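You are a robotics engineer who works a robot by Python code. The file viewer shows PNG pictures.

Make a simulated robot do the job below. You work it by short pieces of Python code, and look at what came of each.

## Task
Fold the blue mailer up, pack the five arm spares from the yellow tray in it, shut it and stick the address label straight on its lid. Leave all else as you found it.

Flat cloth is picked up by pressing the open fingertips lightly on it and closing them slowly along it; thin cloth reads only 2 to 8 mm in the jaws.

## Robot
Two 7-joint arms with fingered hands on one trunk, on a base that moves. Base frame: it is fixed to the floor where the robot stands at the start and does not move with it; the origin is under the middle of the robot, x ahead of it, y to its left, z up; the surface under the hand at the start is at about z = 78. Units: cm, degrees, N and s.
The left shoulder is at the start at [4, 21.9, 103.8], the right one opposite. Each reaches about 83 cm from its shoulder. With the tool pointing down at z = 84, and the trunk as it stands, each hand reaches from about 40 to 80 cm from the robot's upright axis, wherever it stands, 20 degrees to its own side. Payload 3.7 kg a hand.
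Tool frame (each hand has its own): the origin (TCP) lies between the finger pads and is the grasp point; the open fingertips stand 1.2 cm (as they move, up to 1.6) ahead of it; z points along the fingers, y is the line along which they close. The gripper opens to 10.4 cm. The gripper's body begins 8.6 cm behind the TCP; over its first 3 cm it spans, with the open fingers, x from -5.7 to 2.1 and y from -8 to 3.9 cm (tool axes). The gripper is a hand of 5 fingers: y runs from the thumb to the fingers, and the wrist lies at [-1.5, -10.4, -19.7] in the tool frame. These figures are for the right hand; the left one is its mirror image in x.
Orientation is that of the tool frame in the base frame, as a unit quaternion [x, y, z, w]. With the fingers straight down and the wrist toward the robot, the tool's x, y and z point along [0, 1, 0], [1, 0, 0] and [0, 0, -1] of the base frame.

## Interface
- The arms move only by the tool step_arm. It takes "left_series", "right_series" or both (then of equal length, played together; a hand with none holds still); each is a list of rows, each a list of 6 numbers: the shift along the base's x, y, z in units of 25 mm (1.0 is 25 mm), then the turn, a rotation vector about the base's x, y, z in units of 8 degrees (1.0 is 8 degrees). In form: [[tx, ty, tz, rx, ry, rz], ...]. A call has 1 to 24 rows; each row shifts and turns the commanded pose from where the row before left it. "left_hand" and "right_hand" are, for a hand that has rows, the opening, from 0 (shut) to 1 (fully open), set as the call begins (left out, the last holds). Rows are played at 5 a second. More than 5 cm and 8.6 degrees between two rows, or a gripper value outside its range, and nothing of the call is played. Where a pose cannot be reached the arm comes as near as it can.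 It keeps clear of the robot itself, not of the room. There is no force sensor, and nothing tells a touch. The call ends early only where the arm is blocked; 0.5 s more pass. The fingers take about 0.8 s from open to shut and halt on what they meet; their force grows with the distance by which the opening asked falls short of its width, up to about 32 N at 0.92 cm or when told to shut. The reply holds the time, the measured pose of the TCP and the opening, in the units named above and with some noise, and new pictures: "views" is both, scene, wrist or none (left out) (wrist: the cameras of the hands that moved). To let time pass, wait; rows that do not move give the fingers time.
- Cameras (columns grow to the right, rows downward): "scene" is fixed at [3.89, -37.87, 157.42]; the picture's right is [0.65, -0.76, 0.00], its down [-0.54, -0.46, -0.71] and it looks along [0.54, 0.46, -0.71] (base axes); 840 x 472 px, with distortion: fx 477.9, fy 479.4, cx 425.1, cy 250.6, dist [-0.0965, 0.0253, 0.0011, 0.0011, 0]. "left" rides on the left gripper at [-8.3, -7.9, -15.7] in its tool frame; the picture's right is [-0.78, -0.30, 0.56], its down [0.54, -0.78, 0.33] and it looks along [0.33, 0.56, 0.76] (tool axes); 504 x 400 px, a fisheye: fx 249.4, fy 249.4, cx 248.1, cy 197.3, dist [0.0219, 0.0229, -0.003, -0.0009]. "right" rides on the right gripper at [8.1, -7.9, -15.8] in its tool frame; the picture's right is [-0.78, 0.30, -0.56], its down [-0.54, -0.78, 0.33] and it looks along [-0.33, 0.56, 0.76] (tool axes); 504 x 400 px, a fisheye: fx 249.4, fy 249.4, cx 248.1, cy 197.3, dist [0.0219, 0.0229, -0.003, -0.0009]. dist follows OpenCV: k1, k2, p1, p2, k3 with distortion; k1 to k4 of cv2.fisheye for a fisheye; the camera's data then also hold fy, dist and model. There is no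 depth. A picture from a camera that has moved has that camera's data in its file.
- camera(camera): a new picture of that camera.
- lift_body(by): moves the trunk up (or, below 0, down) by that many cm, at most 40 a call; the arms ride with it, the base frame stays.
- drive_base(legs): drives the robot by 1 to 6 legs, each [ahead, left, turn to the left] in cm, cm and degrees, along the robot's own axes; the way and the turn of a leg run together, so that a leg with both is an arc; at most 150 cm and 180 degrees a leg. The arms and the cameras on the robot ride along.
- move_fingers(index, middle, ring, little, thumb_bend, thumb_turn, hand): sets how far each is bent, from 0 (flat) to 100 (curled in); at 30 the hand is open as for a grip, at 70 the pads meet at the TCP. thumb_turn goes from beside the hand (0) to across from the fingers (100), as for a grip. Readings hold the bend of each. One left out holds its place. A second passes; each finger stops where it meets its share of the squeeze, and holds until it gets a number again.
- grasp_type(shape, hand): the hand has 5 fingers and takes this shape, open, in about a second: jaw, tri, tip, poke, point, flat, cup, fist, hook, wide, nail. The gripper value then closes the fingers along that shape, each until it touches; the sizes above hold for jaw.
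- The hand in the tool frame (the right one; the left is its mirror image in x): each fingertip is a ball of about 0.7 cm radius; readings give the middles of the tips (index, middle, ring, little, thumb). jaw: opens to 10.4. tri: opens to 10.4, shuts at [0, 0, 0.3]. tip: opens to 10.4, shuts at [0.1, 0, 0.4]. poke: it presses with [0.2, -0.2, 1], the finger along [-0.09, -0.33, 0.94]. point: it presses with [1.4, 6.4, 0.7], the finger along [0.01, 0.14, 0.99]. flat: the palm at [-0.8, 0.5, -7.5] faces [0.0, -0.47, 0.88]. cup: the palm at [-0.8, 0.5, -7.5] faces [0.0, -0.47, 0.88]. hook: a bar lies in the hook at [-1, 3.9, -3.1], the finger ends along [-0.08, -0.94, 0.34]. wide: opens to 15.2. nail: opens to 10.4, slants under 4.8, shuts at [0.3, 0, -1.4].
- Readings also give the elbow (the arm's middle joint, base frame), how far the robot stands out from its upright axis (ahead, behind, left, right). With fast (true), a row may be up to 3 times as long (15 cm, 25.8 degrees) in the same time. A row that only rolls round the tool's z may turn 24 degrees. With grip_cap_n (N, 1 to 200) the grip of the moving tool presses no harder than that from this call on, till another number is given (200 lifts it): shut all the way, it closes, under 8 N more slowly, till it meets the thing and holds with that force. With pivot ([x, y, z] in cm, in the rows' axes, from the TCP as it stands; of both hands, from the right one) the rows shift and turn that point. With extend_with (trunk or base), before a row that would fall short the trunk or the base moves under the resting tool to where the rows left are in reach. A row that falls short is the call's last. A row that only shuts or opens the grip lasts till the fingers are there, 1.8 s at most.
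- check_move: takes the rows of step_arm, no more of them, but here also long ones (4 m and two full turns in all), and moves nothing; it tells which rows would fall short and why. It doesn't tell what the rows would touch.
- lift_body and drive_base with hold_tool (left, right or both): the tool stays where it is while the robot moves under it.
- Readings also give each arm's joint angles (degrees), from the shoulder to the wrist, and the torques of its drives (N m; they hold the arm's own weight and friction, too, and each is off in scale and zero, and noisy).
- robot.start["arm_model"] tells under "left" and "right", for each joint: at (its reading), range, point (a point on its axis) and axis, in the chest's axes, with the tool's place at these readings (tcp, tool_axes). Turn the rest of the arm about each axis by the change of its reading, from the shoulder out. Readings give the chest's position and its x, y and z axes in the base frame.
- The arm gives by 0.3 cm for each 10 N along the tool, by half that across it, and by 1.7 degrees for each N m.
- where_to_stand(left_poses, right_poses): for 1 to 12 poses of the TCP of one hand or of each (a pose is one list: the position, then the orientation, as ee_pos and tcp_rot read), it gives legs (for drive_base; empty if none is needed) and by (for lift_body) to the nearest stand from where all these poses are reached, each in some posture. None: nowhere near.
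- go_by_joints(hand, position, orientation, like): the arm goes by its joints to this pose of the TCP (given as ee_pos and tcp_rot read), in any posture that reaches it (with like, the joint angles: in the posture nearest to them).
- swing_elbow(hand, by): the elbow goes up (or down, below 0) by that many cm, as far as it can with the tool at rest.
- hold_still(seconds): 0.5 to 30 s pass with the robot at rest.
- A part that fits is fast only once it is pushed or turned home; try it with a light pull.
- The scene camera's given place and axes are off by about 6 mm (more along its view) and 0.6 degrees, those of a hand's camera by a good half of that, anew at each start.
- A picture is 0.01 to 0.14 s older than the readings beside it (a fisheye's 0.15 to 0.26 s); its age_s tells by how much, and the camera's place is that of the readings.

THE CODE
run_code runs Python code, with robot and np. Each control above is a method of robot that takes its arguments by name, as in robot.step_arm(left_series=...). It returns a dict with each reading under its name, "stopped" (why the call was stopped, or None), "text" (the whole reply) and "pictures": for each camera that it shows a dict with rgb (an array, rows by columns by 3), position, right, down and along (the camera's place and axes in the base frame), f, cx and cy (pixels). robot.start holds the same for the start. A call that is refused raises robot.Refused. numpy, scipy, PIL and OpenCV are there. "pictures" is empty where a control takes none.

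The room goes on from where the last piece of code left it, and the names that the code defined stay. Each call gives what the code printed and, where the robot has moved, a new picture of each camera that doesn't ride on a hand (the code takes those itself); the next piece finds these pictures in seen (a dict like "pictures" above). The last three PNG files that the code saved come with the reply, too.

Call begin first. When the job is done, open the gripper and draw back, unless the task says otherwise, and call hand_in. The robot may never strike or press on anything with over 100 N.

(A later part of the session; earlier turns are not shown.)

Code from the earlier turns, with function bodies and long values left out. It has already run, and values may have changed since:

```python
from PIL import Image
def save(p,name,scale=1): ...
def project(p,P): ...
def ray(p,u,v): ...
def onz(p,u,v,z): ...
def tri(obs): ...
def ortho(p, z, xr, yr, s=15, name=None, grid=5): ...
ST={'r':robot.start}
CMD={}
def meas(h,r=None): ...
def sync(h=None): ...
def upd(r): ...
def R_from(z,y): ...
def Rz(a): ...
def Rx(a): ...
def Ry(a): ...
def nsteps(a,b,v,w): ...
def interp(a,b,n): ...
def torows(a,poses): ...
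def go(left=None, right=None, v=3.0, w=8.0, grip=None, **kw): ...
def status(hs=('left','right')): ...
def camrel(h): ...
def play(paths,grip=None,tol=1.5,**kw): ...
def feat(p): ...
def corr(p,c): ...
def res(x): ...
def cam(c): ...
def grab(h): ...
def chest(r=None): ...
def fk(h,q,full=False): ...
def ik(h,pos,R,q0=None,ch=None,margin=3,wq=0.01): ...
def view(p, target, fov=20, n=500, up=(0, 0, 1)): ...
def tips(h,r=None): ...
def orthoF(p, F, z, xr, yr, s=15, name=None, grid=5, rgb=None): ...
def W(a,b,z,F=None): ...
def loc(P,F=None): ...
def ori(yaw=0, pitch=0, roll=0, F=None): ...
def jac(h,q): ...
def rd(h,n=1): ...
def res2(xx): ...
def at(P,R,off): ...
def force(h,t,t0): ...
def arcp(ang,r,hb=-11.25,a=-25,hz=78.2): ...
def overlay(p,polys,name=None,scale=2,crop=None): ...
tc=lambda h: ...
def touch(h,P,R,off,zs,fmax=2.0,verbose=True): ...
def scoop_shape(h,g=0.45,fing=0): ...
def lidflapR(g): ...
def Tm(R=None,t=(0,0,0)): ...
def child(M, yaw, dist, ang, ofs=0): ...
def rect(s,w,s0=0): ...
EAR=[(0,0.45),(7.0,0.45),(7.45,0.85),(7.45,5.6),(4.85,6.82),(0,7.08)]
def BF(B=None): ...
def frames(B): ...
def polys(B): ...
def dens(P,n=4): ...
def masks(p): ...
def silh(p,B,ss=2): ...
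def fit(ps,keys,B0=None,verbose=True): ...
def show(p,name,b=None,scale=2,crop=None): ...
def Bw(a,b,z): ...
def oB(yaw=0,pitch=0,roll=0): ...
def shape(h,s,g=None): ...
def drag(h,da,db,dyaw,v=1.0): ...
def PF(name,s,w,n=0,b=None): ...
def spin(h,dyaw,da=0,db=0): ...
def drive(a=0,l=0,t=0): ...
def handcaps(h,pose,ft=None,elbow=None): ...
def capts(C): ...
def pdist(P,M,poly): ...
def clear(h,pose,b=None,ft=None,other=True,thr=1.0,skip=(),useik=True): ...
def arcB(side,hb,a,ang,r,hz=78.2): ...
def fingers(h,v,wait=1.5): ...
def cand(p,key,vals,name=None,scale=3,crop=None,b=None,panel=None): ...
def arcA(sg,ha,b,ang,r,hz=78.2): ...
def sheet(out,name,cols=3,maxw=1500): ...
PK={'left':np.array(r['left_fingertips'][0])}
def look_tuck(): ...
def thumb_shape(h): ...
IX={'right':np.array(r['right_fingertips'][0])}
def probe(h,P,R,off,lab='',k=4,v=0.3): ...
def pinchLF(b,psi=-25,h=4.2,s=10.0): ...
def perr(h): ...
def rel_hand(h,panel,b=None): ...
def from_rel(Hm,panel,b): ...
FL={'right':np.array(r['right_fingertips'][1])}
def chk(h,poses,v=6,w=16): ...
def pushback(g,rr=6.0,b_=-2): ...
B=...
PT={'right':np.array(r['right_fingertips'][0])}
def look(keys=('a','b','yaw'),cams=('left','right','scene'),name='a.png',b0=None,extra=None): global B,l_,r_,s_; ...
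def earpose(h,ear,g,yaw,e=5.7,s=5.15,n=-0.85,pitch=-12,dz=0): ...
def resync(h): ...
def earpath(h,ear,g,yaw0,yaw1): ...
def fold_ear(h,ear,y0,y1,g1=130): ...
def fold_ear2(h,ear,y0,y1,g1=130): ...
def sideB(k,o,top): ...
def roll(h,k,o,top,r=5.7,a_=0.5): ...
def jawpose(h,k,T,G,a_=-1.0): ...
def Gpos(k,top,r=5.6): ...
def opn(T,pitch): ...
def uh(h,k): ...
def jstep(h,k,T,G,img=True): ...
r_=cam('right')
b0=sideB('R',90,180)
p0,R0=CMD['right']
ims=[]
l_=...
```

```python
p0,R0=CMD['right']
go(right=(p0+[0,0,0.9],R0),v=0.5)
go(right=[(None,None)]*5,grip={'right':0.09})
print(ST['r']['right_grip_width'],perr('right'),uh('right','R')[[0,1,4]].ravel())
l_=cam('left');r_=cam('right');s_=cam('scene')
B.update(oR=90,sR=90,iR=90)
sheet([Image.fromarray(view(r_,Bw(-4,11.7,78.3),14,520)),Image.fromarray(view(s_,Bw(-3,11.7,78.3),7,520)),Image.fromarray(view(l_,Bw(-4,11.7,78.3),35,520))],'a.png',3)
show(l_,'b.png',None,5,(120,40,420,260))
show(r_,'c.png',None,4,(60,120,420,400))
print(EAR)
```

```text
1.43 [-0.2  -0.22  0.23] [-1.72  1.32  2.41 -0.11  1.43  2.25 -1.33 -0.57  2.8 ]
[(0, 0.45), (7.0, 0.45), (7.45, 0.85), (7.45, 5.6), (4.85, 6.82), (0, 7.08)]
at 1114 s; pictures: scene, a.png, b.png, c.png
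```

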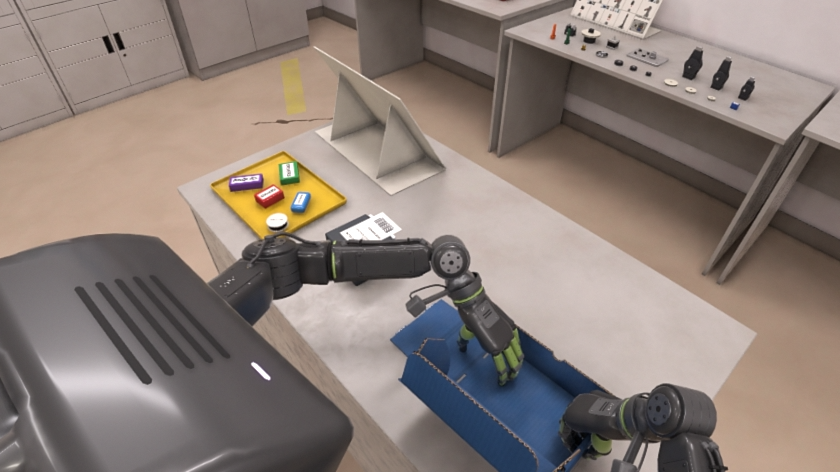

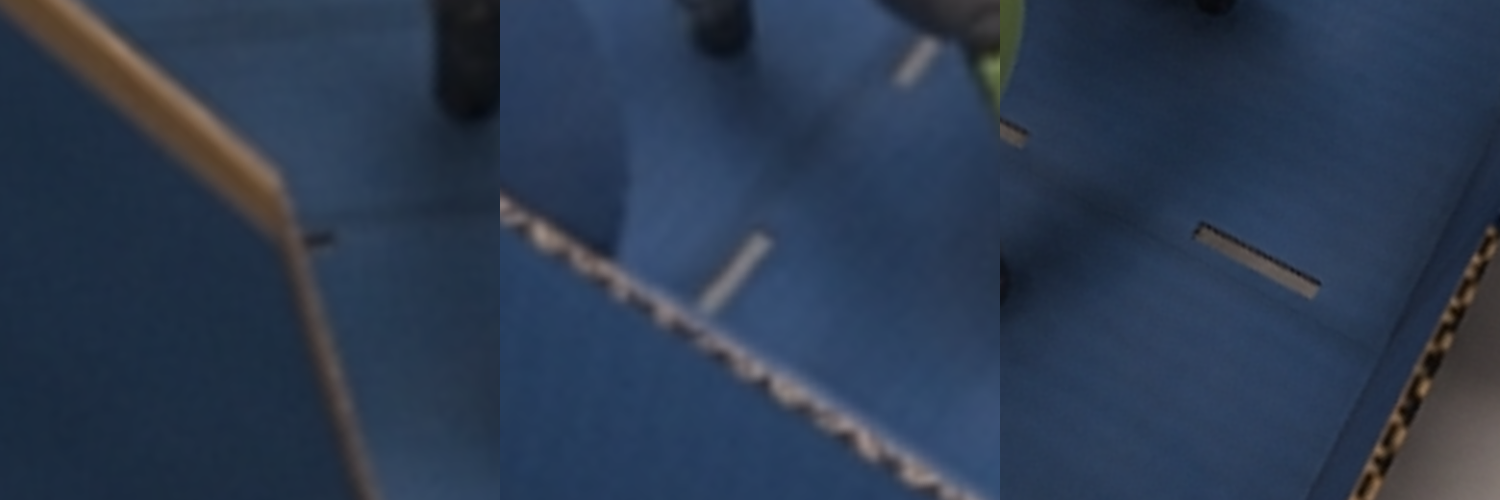

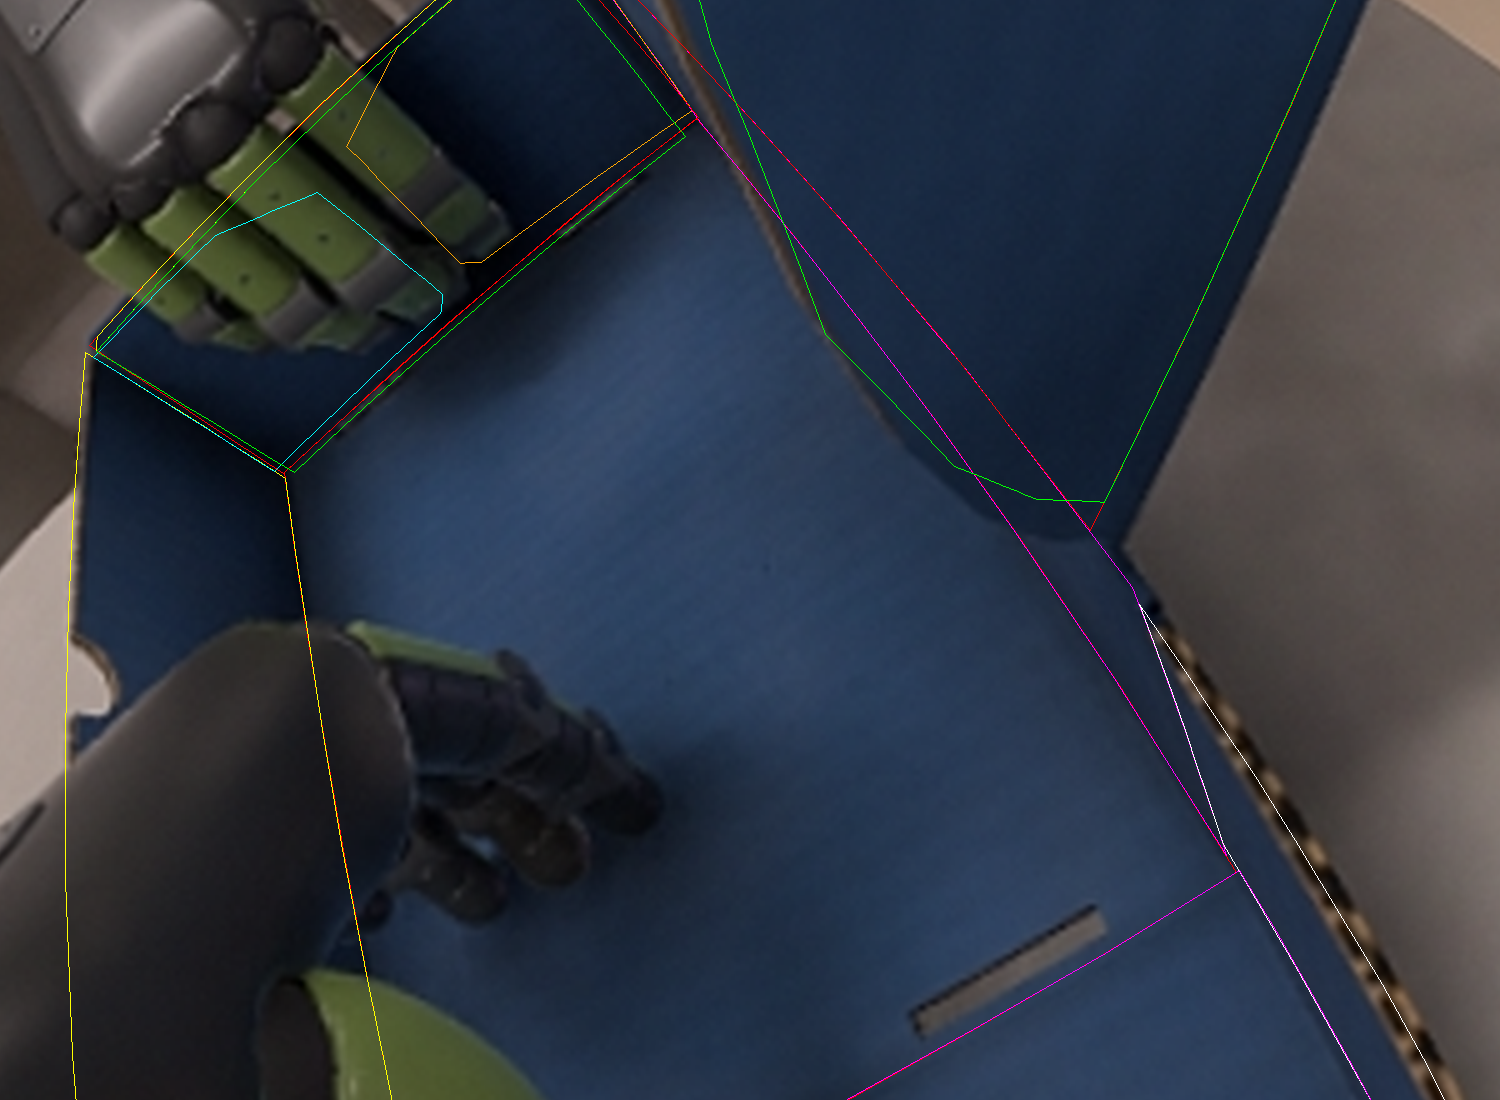

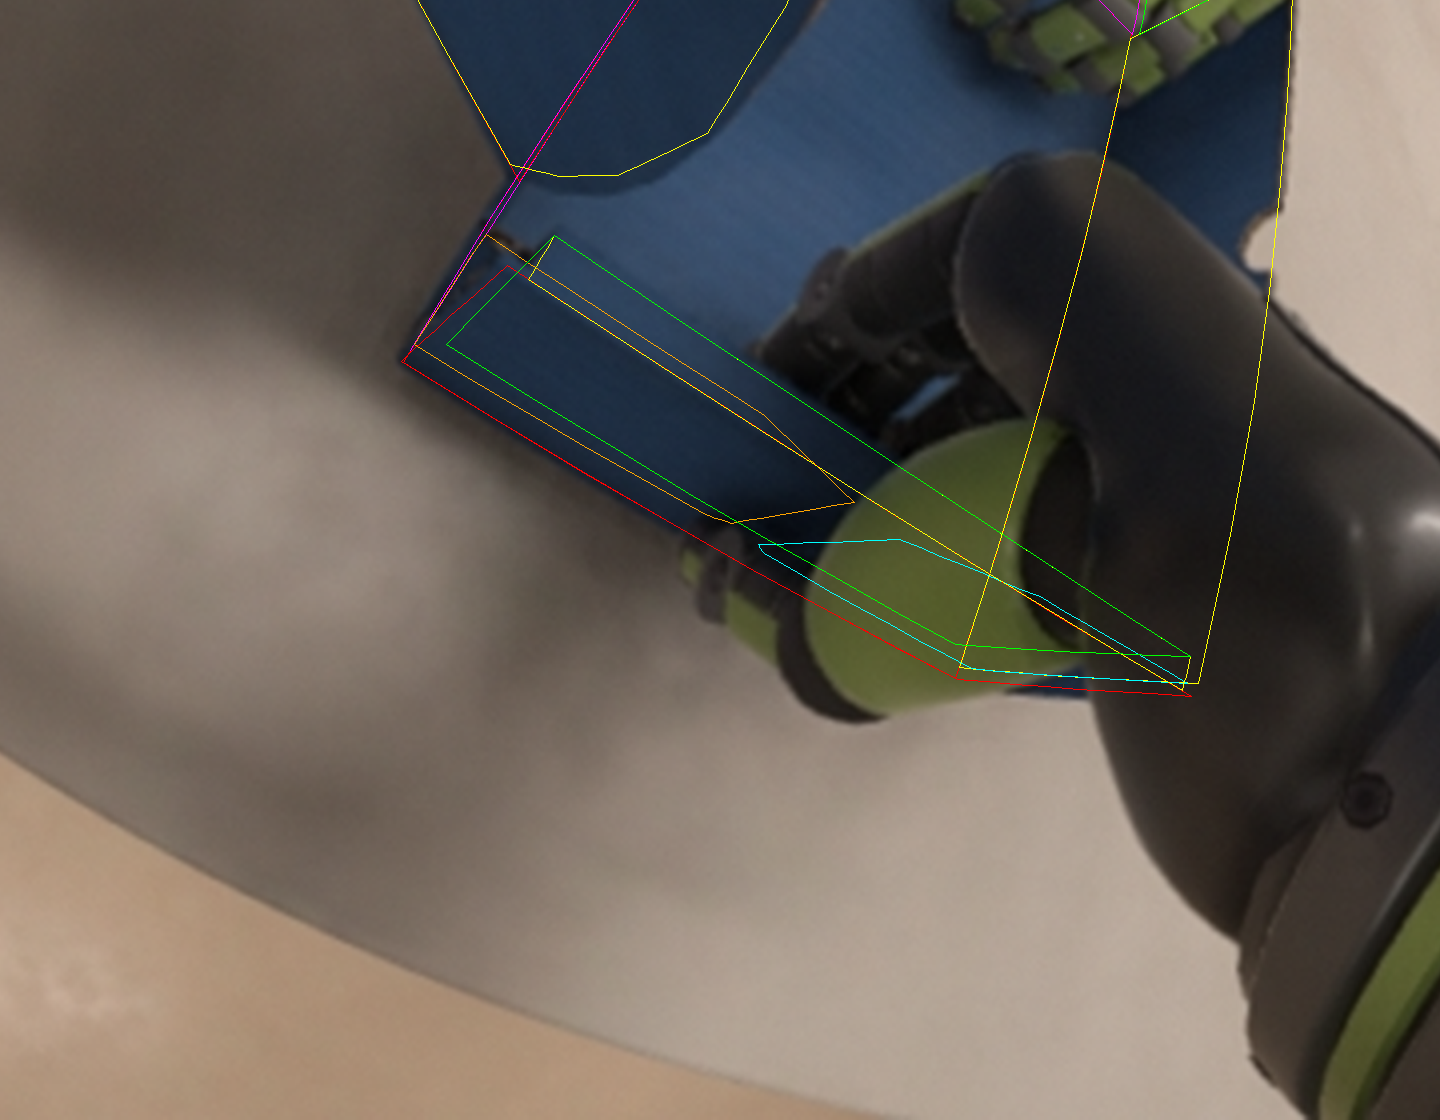

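```python
print(PT,PK,FL,IX)
ftP=np.array([[-1.4,6.3,0],[0.5,1,-4.5],[2.2,1,-4.5],[3.8,1,-4.5],[0.5,-2,-2.5]])
for a_ in (-1,-3.5):
  ps,g=jawpose('right','R',(-0.6,2.6),Gpos('R',180,5.0),a_)
  print('right',a_,clear('right',ps,other=False,skip=('oR','iR','sR','efR','ebR')))
  for pit in (0,15,30):
    for aa in (5,6.5):
      P=at(Bw(aa,-11.75,86.3),oB(-90,pit),PT['left'])
      print(pit,aa,clear('left',P,ft=ftP,other=ps,skip=('oR','iR','sR','efR','ebR')))
```

```text
{'right': array([1.44, 6.23, 0.06]), 'left': array([-1.44,  6.23,  0.06])} {'left': array([-0.27, -0.03,  0.3 ]), 'right': array([ 0.27, -0.03,  0.3 ])} {'right': array([-1.23, 10.53, -1.86]), 'left': array([ 1.23, 10.53, -1.86])} {'right': array([ 0.21,  2.34, -1.35]), 'left': array([-0.21,  2.34, -1.35])}
right -1 []
0 5 [('OTHER', 'f0', 'palm2', -0.4)]
0 6.5 [('front', 't0', 0.8), ('OTHER', 'f0', 'palm2', 1.1)]
15 5 [('front', 'tt', 0.7), ('OTHER', 'f0', 'palm2', -0.5)]
15 6.5 [('front', 'tt', 0.3), ('OTHER', 'f0', 'palm2', 0.9)]
30 5 [('front', 'tt', 0.2), ('OTHER', 'f0', 'palm2', -0.6)]
30 6.5 [('front', 'th', -0.8), ('OTHER', 'f0', 'palm2', 0.9)]
right -3.5 []
0 5 [('OTHER', 'f0', 'palm2', 2.1)]
0 6.5 [('front', 't0', 0.8)]
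15 5 [('front', 'tt', 0.7), ('OTHER', 'f0', 'palm2', 1.9)]
15 6.5 [('front', 'tt', 0.3)]
30 5 [('front', 'tt', 0.2), ('OTHER', 'f0', 'palm2', 1.9)]
30 6.5 [('front', 'th', -0.8)]
at 1114 s; pictures: none, as the robot has not moved
```

```python
ps,g=jawpose('right','R',(-0.6,2.6),Gpos('R',180,5.0),-3.5)
go(right=[(None,None)]*3,grip={'right':0.22})
go(right=ps,v=0.6)
go(right=[(None,None)]*4,grip={'right':0.09})
print(ST['r']['right_grip_width'],perr('right'),uh('right','R')[[0,1,4]].ravel())
pl,Rl=CMD['left']
up=(pl+[0,0,13],Rl)
print(clear('left',up),clear('left',(pl+[0,0,6],Rl)))
go(left=[(pl+[0,0,2],Rl),up],v=2)
shape('left','point',0)
r=upd(robot.hold_still(seconds=3));print(r['left_fingertips'])
P=at(Bw(5.5,-11.75,88.5),oB(-90,8),PT['left'])
print(clear('left',P))
go(left=[(P[0]+[0,0,2.5],P[1]),P],v=2)
l_=cam('left');r_=cam('right')
sheet([show(l_,None),show(r_,None)],'a.png',2)
```

```text
1.29 [-0.07 -0.19  0.22] [-4.27  1.35  2.61 -2.4   1.5   2.5  -3.69 -0.52  2.88]
[] []
[[-1.36, 6.26, -0.02], [1.02, -0.75, -5.84], [2.56, -1.07, -6.2], [3.69, -0.95, -6.75], [-1.84, 3.18, -2.74]]
[('OTHER', 'tt', 'palm2', 2.2)]
at 1131 s; pictures: scene, a.png
```

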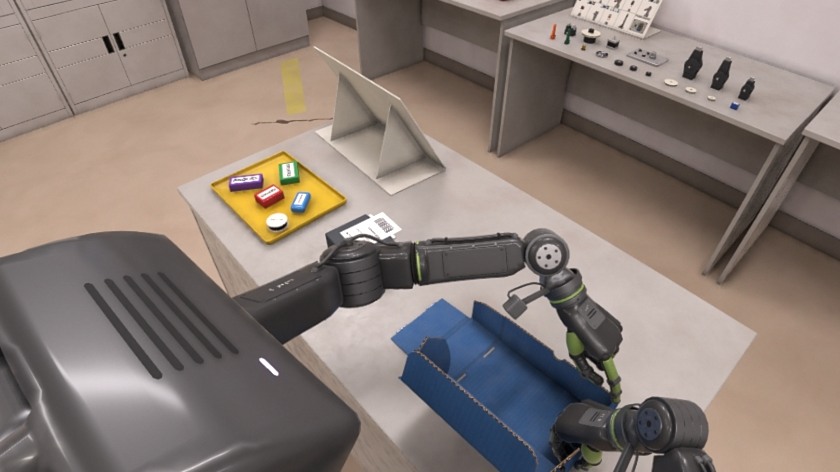

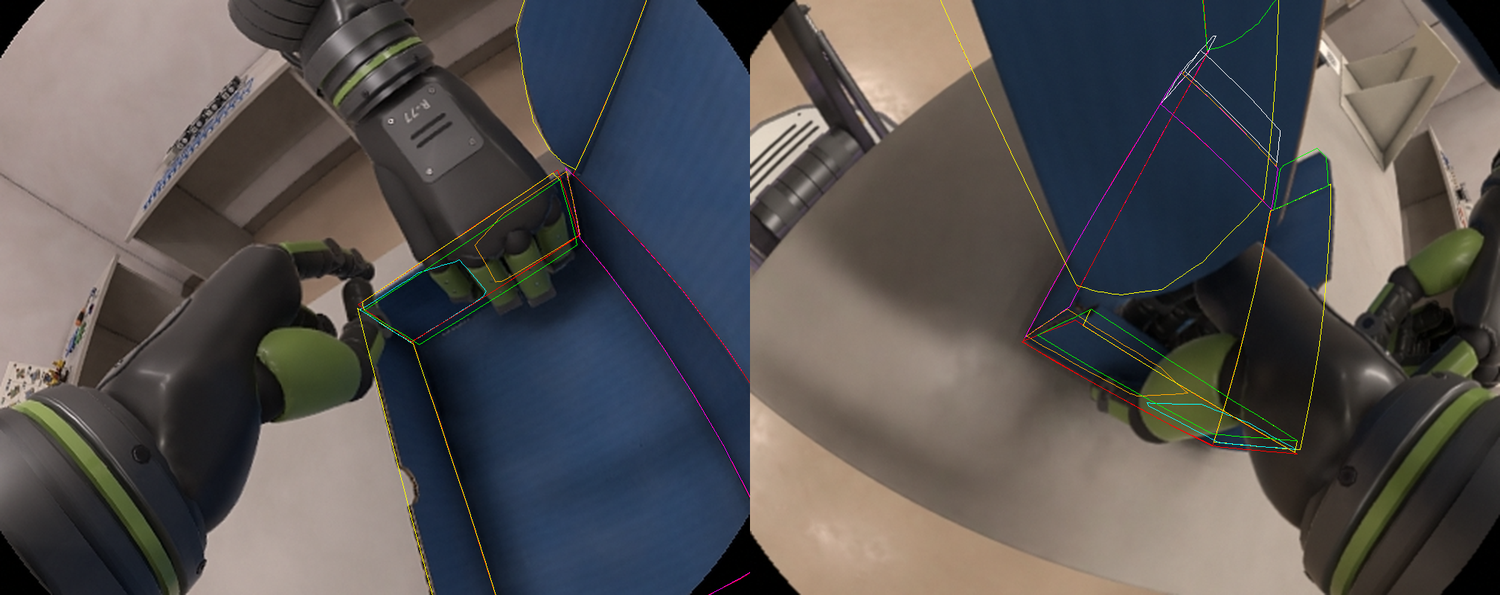

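```python
ims=[]
e0=None
for z in (87.2,86.6,86.2,85.8,85.4):
    P=at(Bw(5.5,-11.75,z),oB(-90,8),PT['left'])
    go(left=[P,P],v=0.6)
    print(z,perr('left'),uh('left','R')[0],'R',perr('right'))
    if z in(87.2,86.2,85.4):
        l_=cam('left');ims.append(view(l_,Bw(4,-11.7,82),36,520))
sheet(ims,'a.png',3)
```

```text
87.2 [ 0.07 -0.17 -0.13] [5.66 0.58 8.95] R [-0.2   0.01  0.24]
86.6 [-0.05 -0.05 -0.16] [5.59 0.55 8.35] R [-0.2   0.02  0.26]
86.2 [ 0.02 -0.09  0.05] [5.58 0.43 8.21] R [-0.21  0.02  0.26]
85.8 [ 0.04 -0.06  0.42] [5.56 0.49 8.21] R [-0.21  0.02  0.26]
85.4 [ 0.01 -0.3   0.43] [5.49 0.13 7.96] R [-0.22 -0.    0.26]
at 1146 s; pictures: scene, a.png
```

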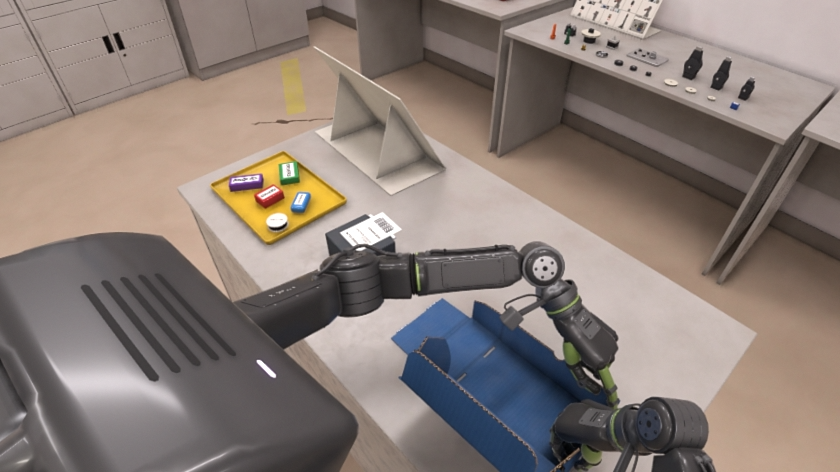

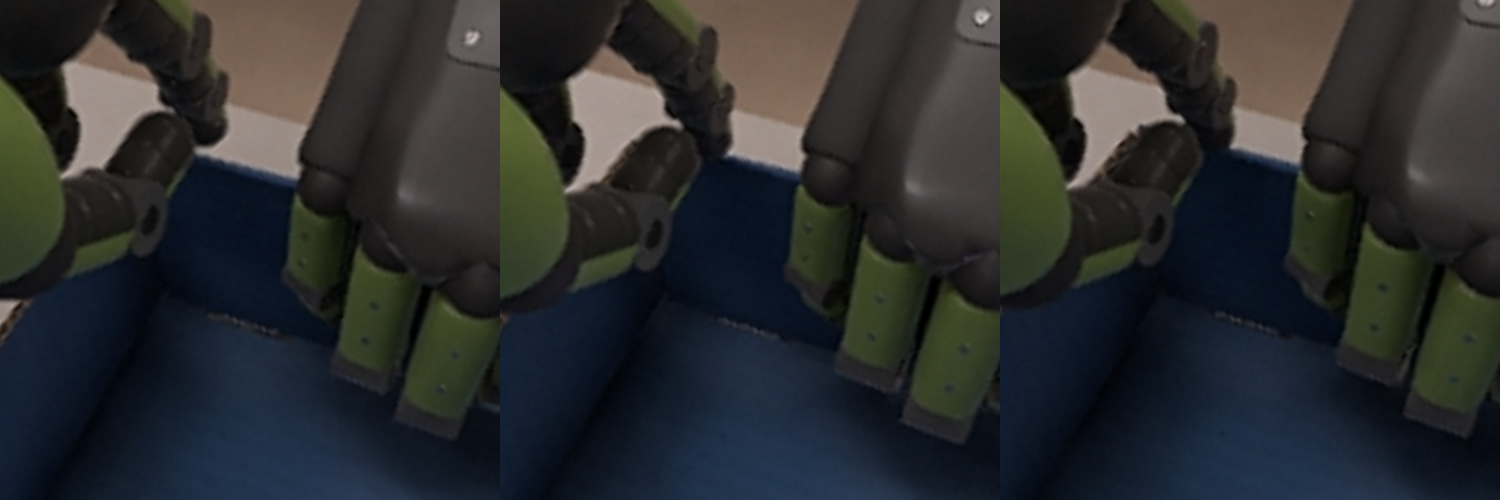

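```python
ims=[]
P=at(Bw(5.5,-11.45,87),oB(-90,0),PT['left'])
go(left=[(CMD['left'][0]+[0,0,1.5],None),P],v=1)
pr,Rr=CMD['right']
go(right=[(pr+Bw(0,-0.15,0)-Bw(0,0,0),Rr)]*5,grip={'right':0.05})
print(ST['r']['right_grip_width'],perr('right'),uh('right','R')[[0,1,4]].ravel())
l_=cam('left');ims.append(view(l_,Bw(4,-11.7,82),28,520))
for z in (86.3,86.0,85.7,85.4):
    P=at(Bw(5.5,-11.45,z),oB(-90,0),PT['left'])
    go(left=[P,P],v=0.6)
    print(z,perr('left'),uh('left','R')[0],'R',perr('right'))
    if z in(86.0,85.4):
        l_=cam('left');ims.append(view(l_,Bw(4,-11.7,82),28,520))
sheet(ims,'a.png',3)
```

```text
0.72 [-0.23  0.04  0.27] [-4.32  1.37  2.66 -2.72  1.41  2.5  -3.78 -0.66  2.93]
86.3 [-0.12  0.05  0.01] [5.42 0.84 8.17] R [-0.25  0.06  0.25]
86.0 [ 0.04 -0.07  0.12] [5.61 0.83 8.07] R [-0.24  0.08  0.27]
85.7 [-0.01 -0.05  0.36] [5.43 0.8  8.06] R [-0.25  0.09  0.27]
85.4 [-0.01 -0.14  0.6 ] [5.49 0.73 8.14] R [-0.26  0.08  0.27]
at 1162 s; pictures: scene, a.png
```

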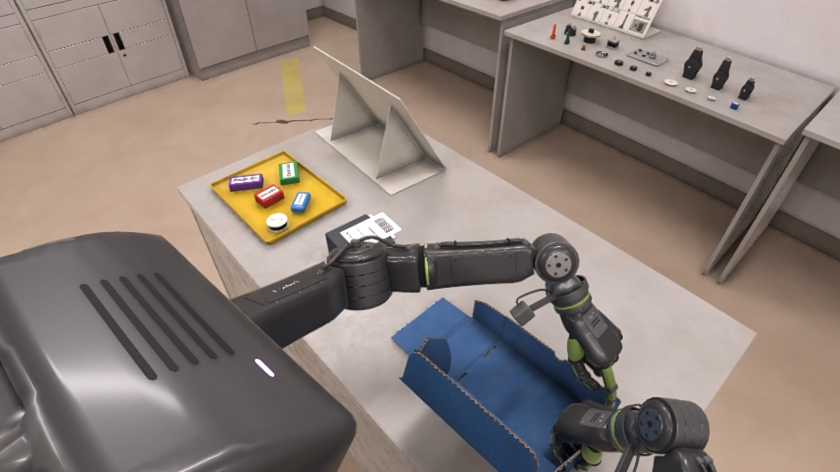

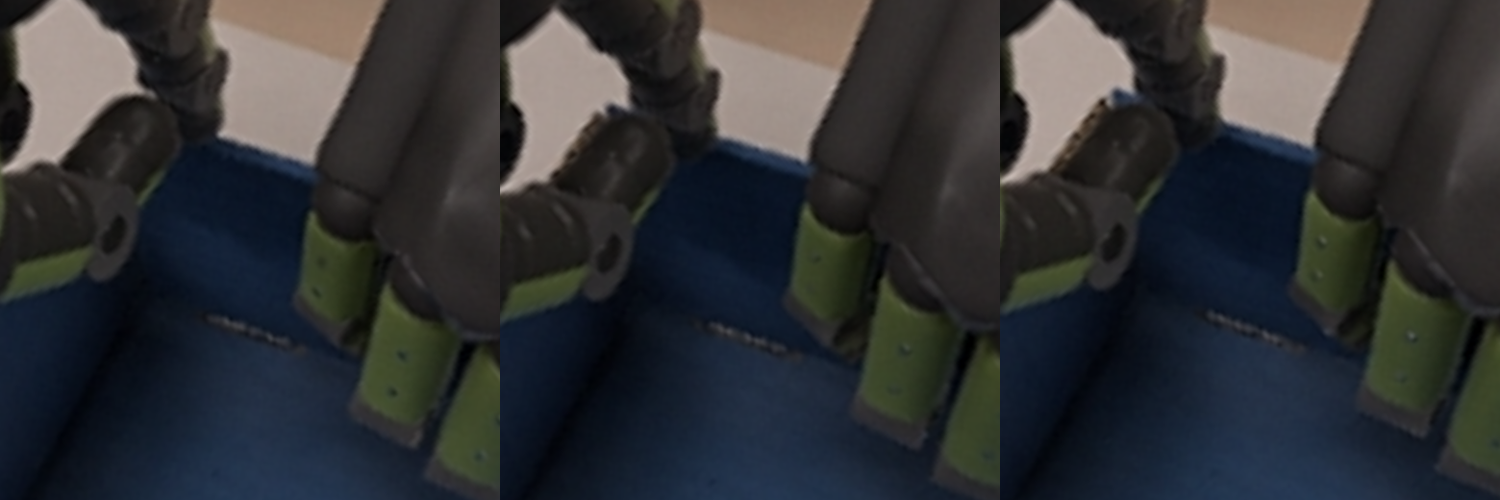

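```python
ims=[]
for g in (0.12,0.2,0.3):
    go(right=[(None,None)]*5,grip={'right':g})
    print(ST['r']['right_grip_width'],perr('right'),uh('right','R')[[0,1,4]].ravel(),perr('left'),uh('left','R')[0])
    l_=cam('left');ims.append(view(l_,Bw(4,-11.7,82),28,520))
sheet(ims,'a.png',3)
```

```text
1.13 [-0.22 -0.06  0.25] [-4.43  1.48  2.43 -2.64  1.46  2.53 -3.77 -0.98  2.97] [-0.02 -0.16  0.55] [5.55 0.65 8.09]
1.87 [-0.22 -0.08  0.25] [-4.25  1.89  2.38 -2.6   1.98  2.39 -3.73 -1.49  3.04] [-0.02 -0.33  0.66] [5.5  0.51 8.17]
2.95 [-0.22 -0.1   0.25] [-4.37  2.57  2.27 -2.54  2.44  2.3  -3.83 -2.18  3.04] [-0.03 -0.31  0.69] [5.59 0.54 8.1 ]
at 1173 s; pictures: scene, a.png
```

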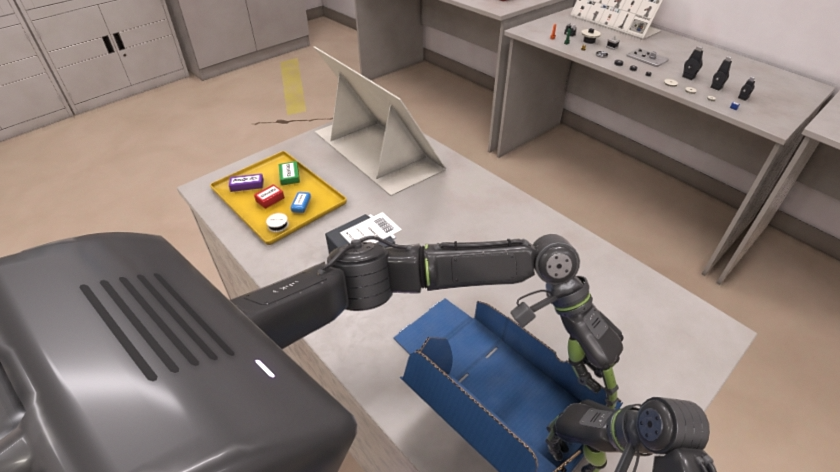

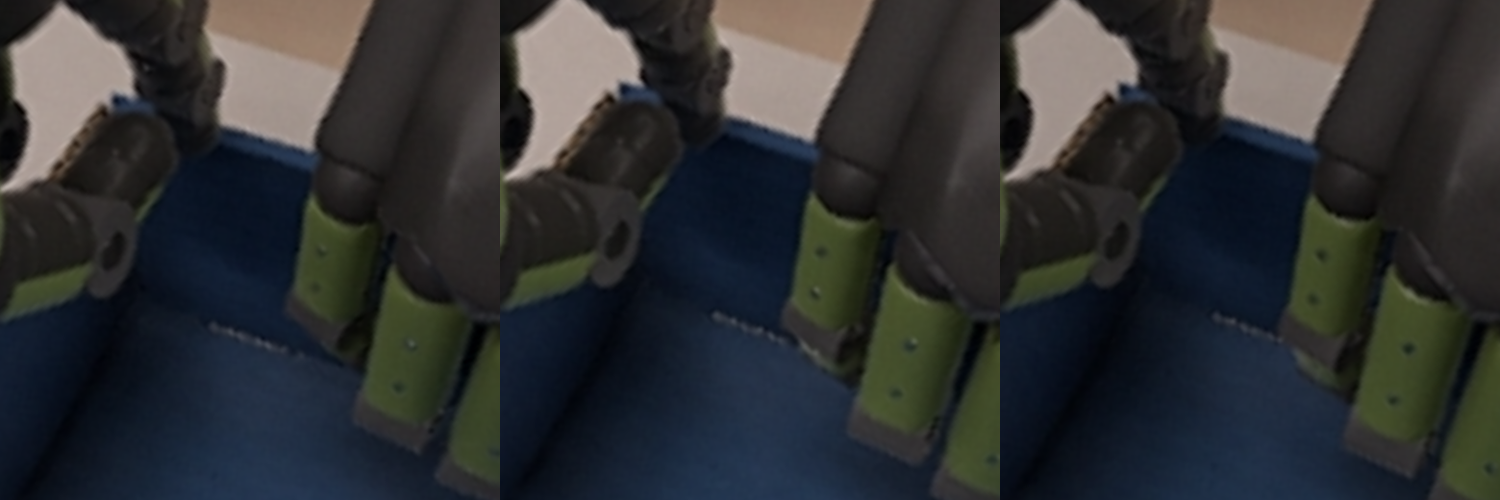

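```python
s_=cam('scene');l_=cam('left');r_=cam('right')
ims=[Image.fromarray(view(s_,Bw(0,26.5,78.3),13,750)),Image.fromarray(view(l_,Bw(0,26.5,78.3),45,750))]
sheet(ims,'a.png',2)
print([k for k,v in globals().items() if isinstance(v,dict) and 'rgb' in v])
import os,glob
print(sorted(glob.glob('*.png')),os.getcwd())
```

```text
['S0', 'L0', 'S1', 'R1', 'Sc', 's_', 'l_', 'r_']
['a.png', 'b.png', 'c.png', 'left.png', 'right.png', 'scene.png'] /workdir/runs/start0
at 1173 s; pictures: a.png
```

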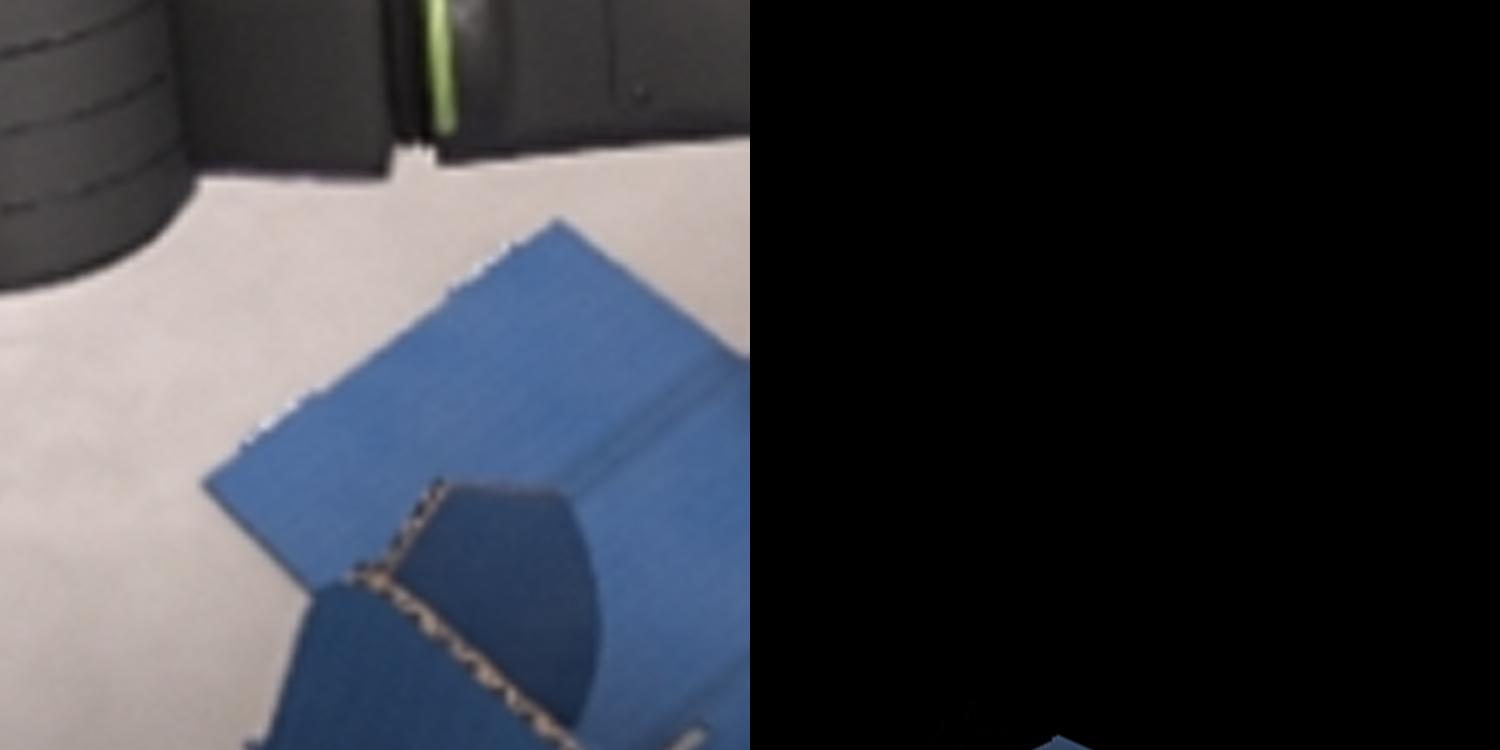

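```python
Bo=dict(B)
look(keys=('a','b','yaw'),cams=('left','scene'),name=None);print({k:round(B[k],2) for k in('a','b','yaw')})
B=dict(Bo)
ims=[]
pr,Rr=CMD['right']
go(right=(pr-[0,0,0.9],Rr),v=0.6)
for g in (0.12,0.07,0.03,0.0):
    go(right=[(None,None)]*6,grip={'right':g})
    print(g,ST['r']['right_grip_width'],perr('right'),uh('right','R')[[0,1,4]].ravel(),perr('left'),uh('left','R')[0])
    l_=cam('left');ims.append(view(l_,Bw(4,-11.7,78.6),12,390))
sheet(ims,'a.png',4)
```

```text
fit {'a': -16.18, 'b': -20.6, 'yaw': 1.78} 2501 2042
{'a': -16.18, 'b': -20.6, 'yaw': 1.78}
0.12 0.94 [-0.19 -0.09  0.32] [-4.25  1.28  1.67 -2.62  1.34  1.74 -3.66 -1.06  2.09] [ 0.02 -0.3   0.57] [5.58 0.57 8.05]
0.07 0.92 [-0.34 -0.05  0.28] [-4.42  1.33  1.61 -2.74  1.28  1.62 -3.85 -0.85  2.06] [ 0.04 -0.27  0.59] [5.6  0.62 8.05]
0.03 0.62 [-0.35 -0.03  0.26] [-4.45  1.18  1.62 -2.81  1.14  1.68 -3.95 -0.74  1.95] [ 0.03 -0.28  0.57] [5.62 0.56 8.01]
0.0 0.26 [-0.32 -0.04  0.25] [-4.44  1.17  1.65 -2.6   1.09  1.57 -3.87 -0.67  2.03] [-0.01 -0.2   0.48] [5.55 0.65 7.98]
at 1191 s; pictures: scene, a.png
```

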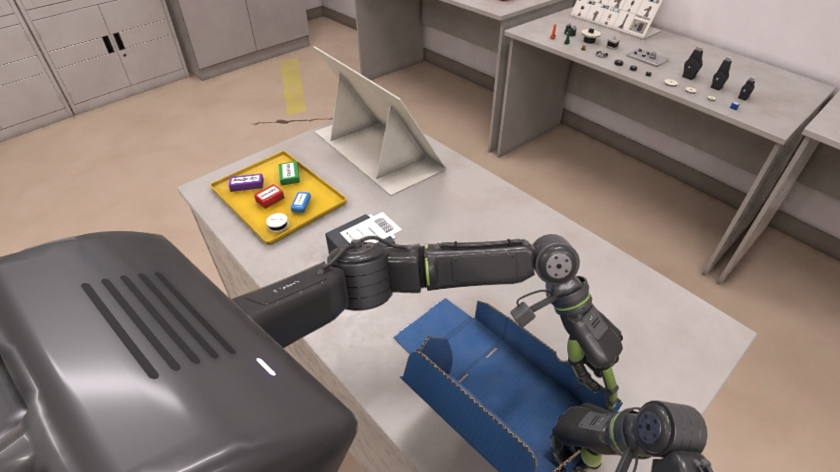

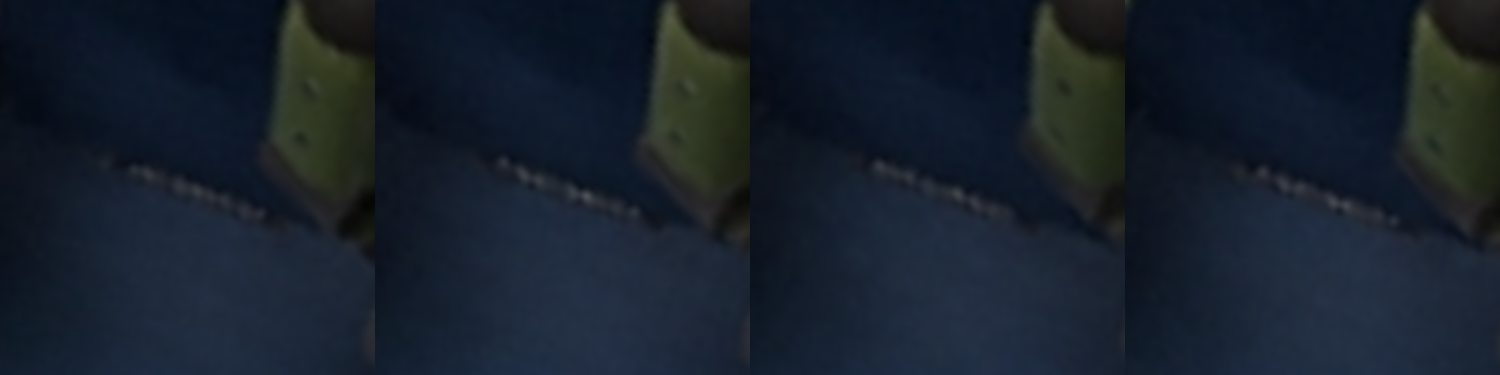

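```python
ims=[]
pl,Rl=CMD['left']
go(left=[(pl-[0,0,0.4],Rl)]*3,v=0.5)
print(perr('left'),uh('left','R')[0],ST['r']['right_grip_width'])
l_=cam('left');ims.append(view(l_,Bw(4,-11.7,78.6),12,390))
for g in (0.1,0.2,0.35):
    go(right=[(None,None)]*6,grip={'right':g})
    print(g,ST['r']['right_grip_width'],perr('right'),uh('right','R')[[0,1,4]].ravel(),perr('left'),uh('left','R')[0])
    l_=cam('left');ims.append(view(l_,Bw(4,-11.7,78.6),12,390))
sheet(ims,'a.png',4)
```

```text
[-0.01 -0.23  0.76] [5.52 0.65 7.9 ] 0.31
0.1 1.13 [-0.23 -0.06  0.2 ] [-4.32  1.51  1.54 -2.56  1.51  1.51 -3.7  -1.03  1.93] [-0.02 -0.29  0.76] [5.57 0.59 7.94]
0.2 2.19 [-0.23 -0.07  0.2 ] [-4.33  2.06  1.37 -2.63  1.9   1.38 -3.77 -1.48  1.98] [-0.05 -0.27  0.74] [5.57 0.58 7.95]
0.35 3.65 [-0.23 -0.09  0.2 ] [-4.36  2.68  1.34 -2.54  2.74  1.3  -3.75 -2.34  2.12] [-0.06 -0.3   0.92] [5.5  0.62 8.06]
at 1205 s; pictures: scene, a.png
```

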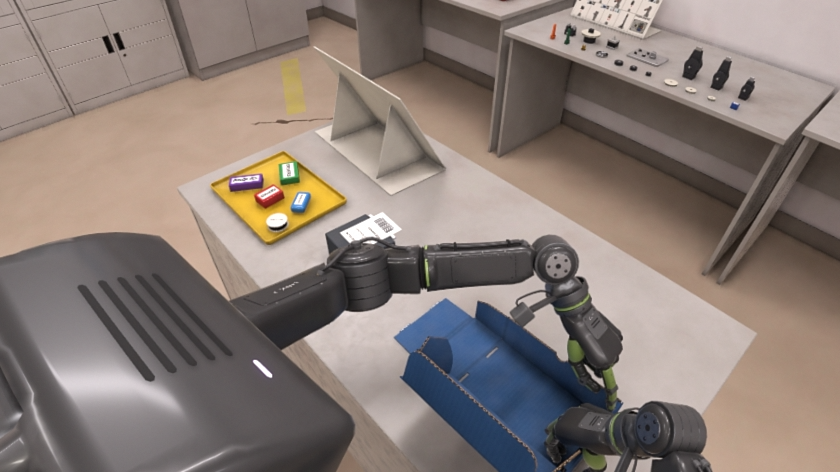

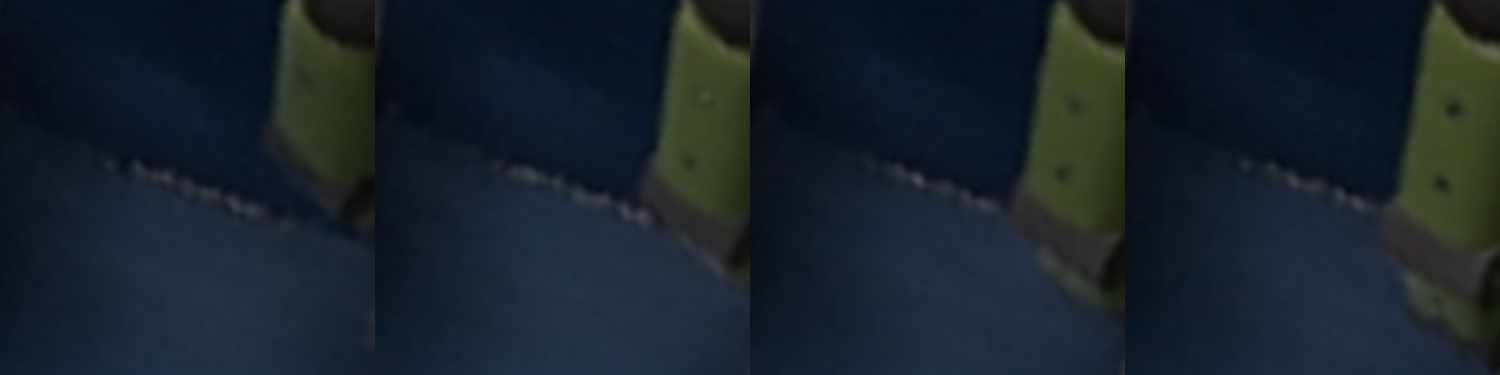

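```python
ims=[]
pl,Rl=CMD['left']
for dz in (0.6,1.2,2.5):
    go(left=[(pl+[0,0,dz],Rl)]*3,v=0.5)
    print(perr('left'),uh('left','R')[0])
    l_=cam('left');ims.append(view(l_,Bw(4,-11.7,82),28,520))
sheet(ims,'a.png',3)
```

```text
[-0.16 -0.18  0.34] [5.4  0.75 7.96]
[ 0.07 -0.12 -0.13] [5.64 0.83 7.94]
[ 0.1  -0.06 -0.02] [5.68 0.89 9.34]
at 1211 s; pictures: scene, a.png
```

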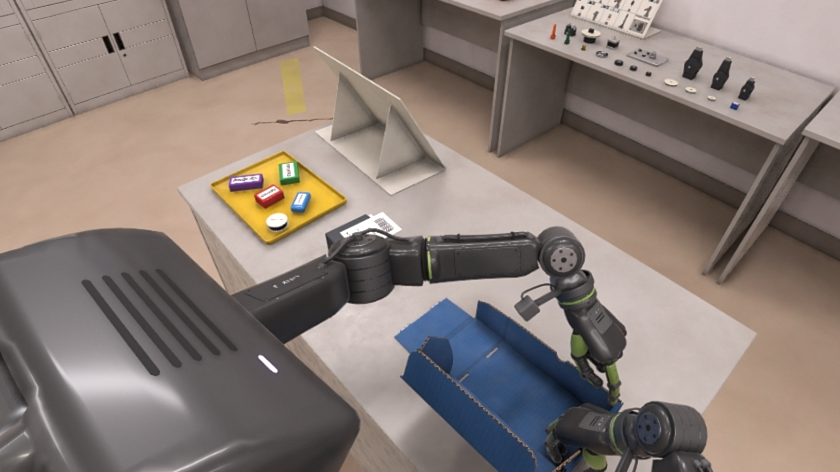

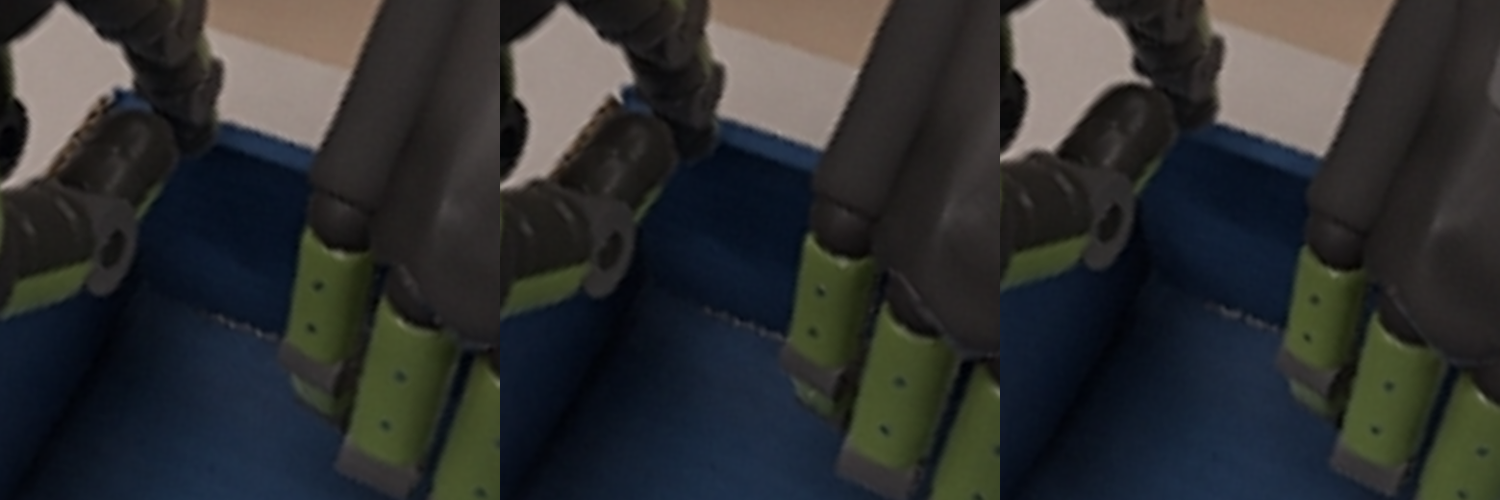

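```python
pl,Rl=CMD['left']
go(left=at(Bw(4,0,90),oB(-90,0),PT['left']),v=2)
pr,Rr=CMD['right']
go(right=[(pr+[0,0,0.8],Rr)]*4,grip={'right':0.55})
l_=cam('left');ims=[view(l_,Bw(0,-11.7,81),38,750)]
go(right=(pr+[0,0,11],Rr),v=1.5)
robot.hold_still(seconds=1)
l_=cam('left');ims.append(view(l_,Bw(0,-11.7,81),38,750))
sheet(ims,'a.png',2)
look(keys=('a','b','yaw','front','back','lid'),name='b.png')
```

```text
fit {'a': -15.98, 'b': -20.5, 'yaw': 1.55, 'front': 92.0, 'back': 86.0, 'lid': -40.0} 6645 2606
at 1217 s; pictures: scene, a.png, b.png
```

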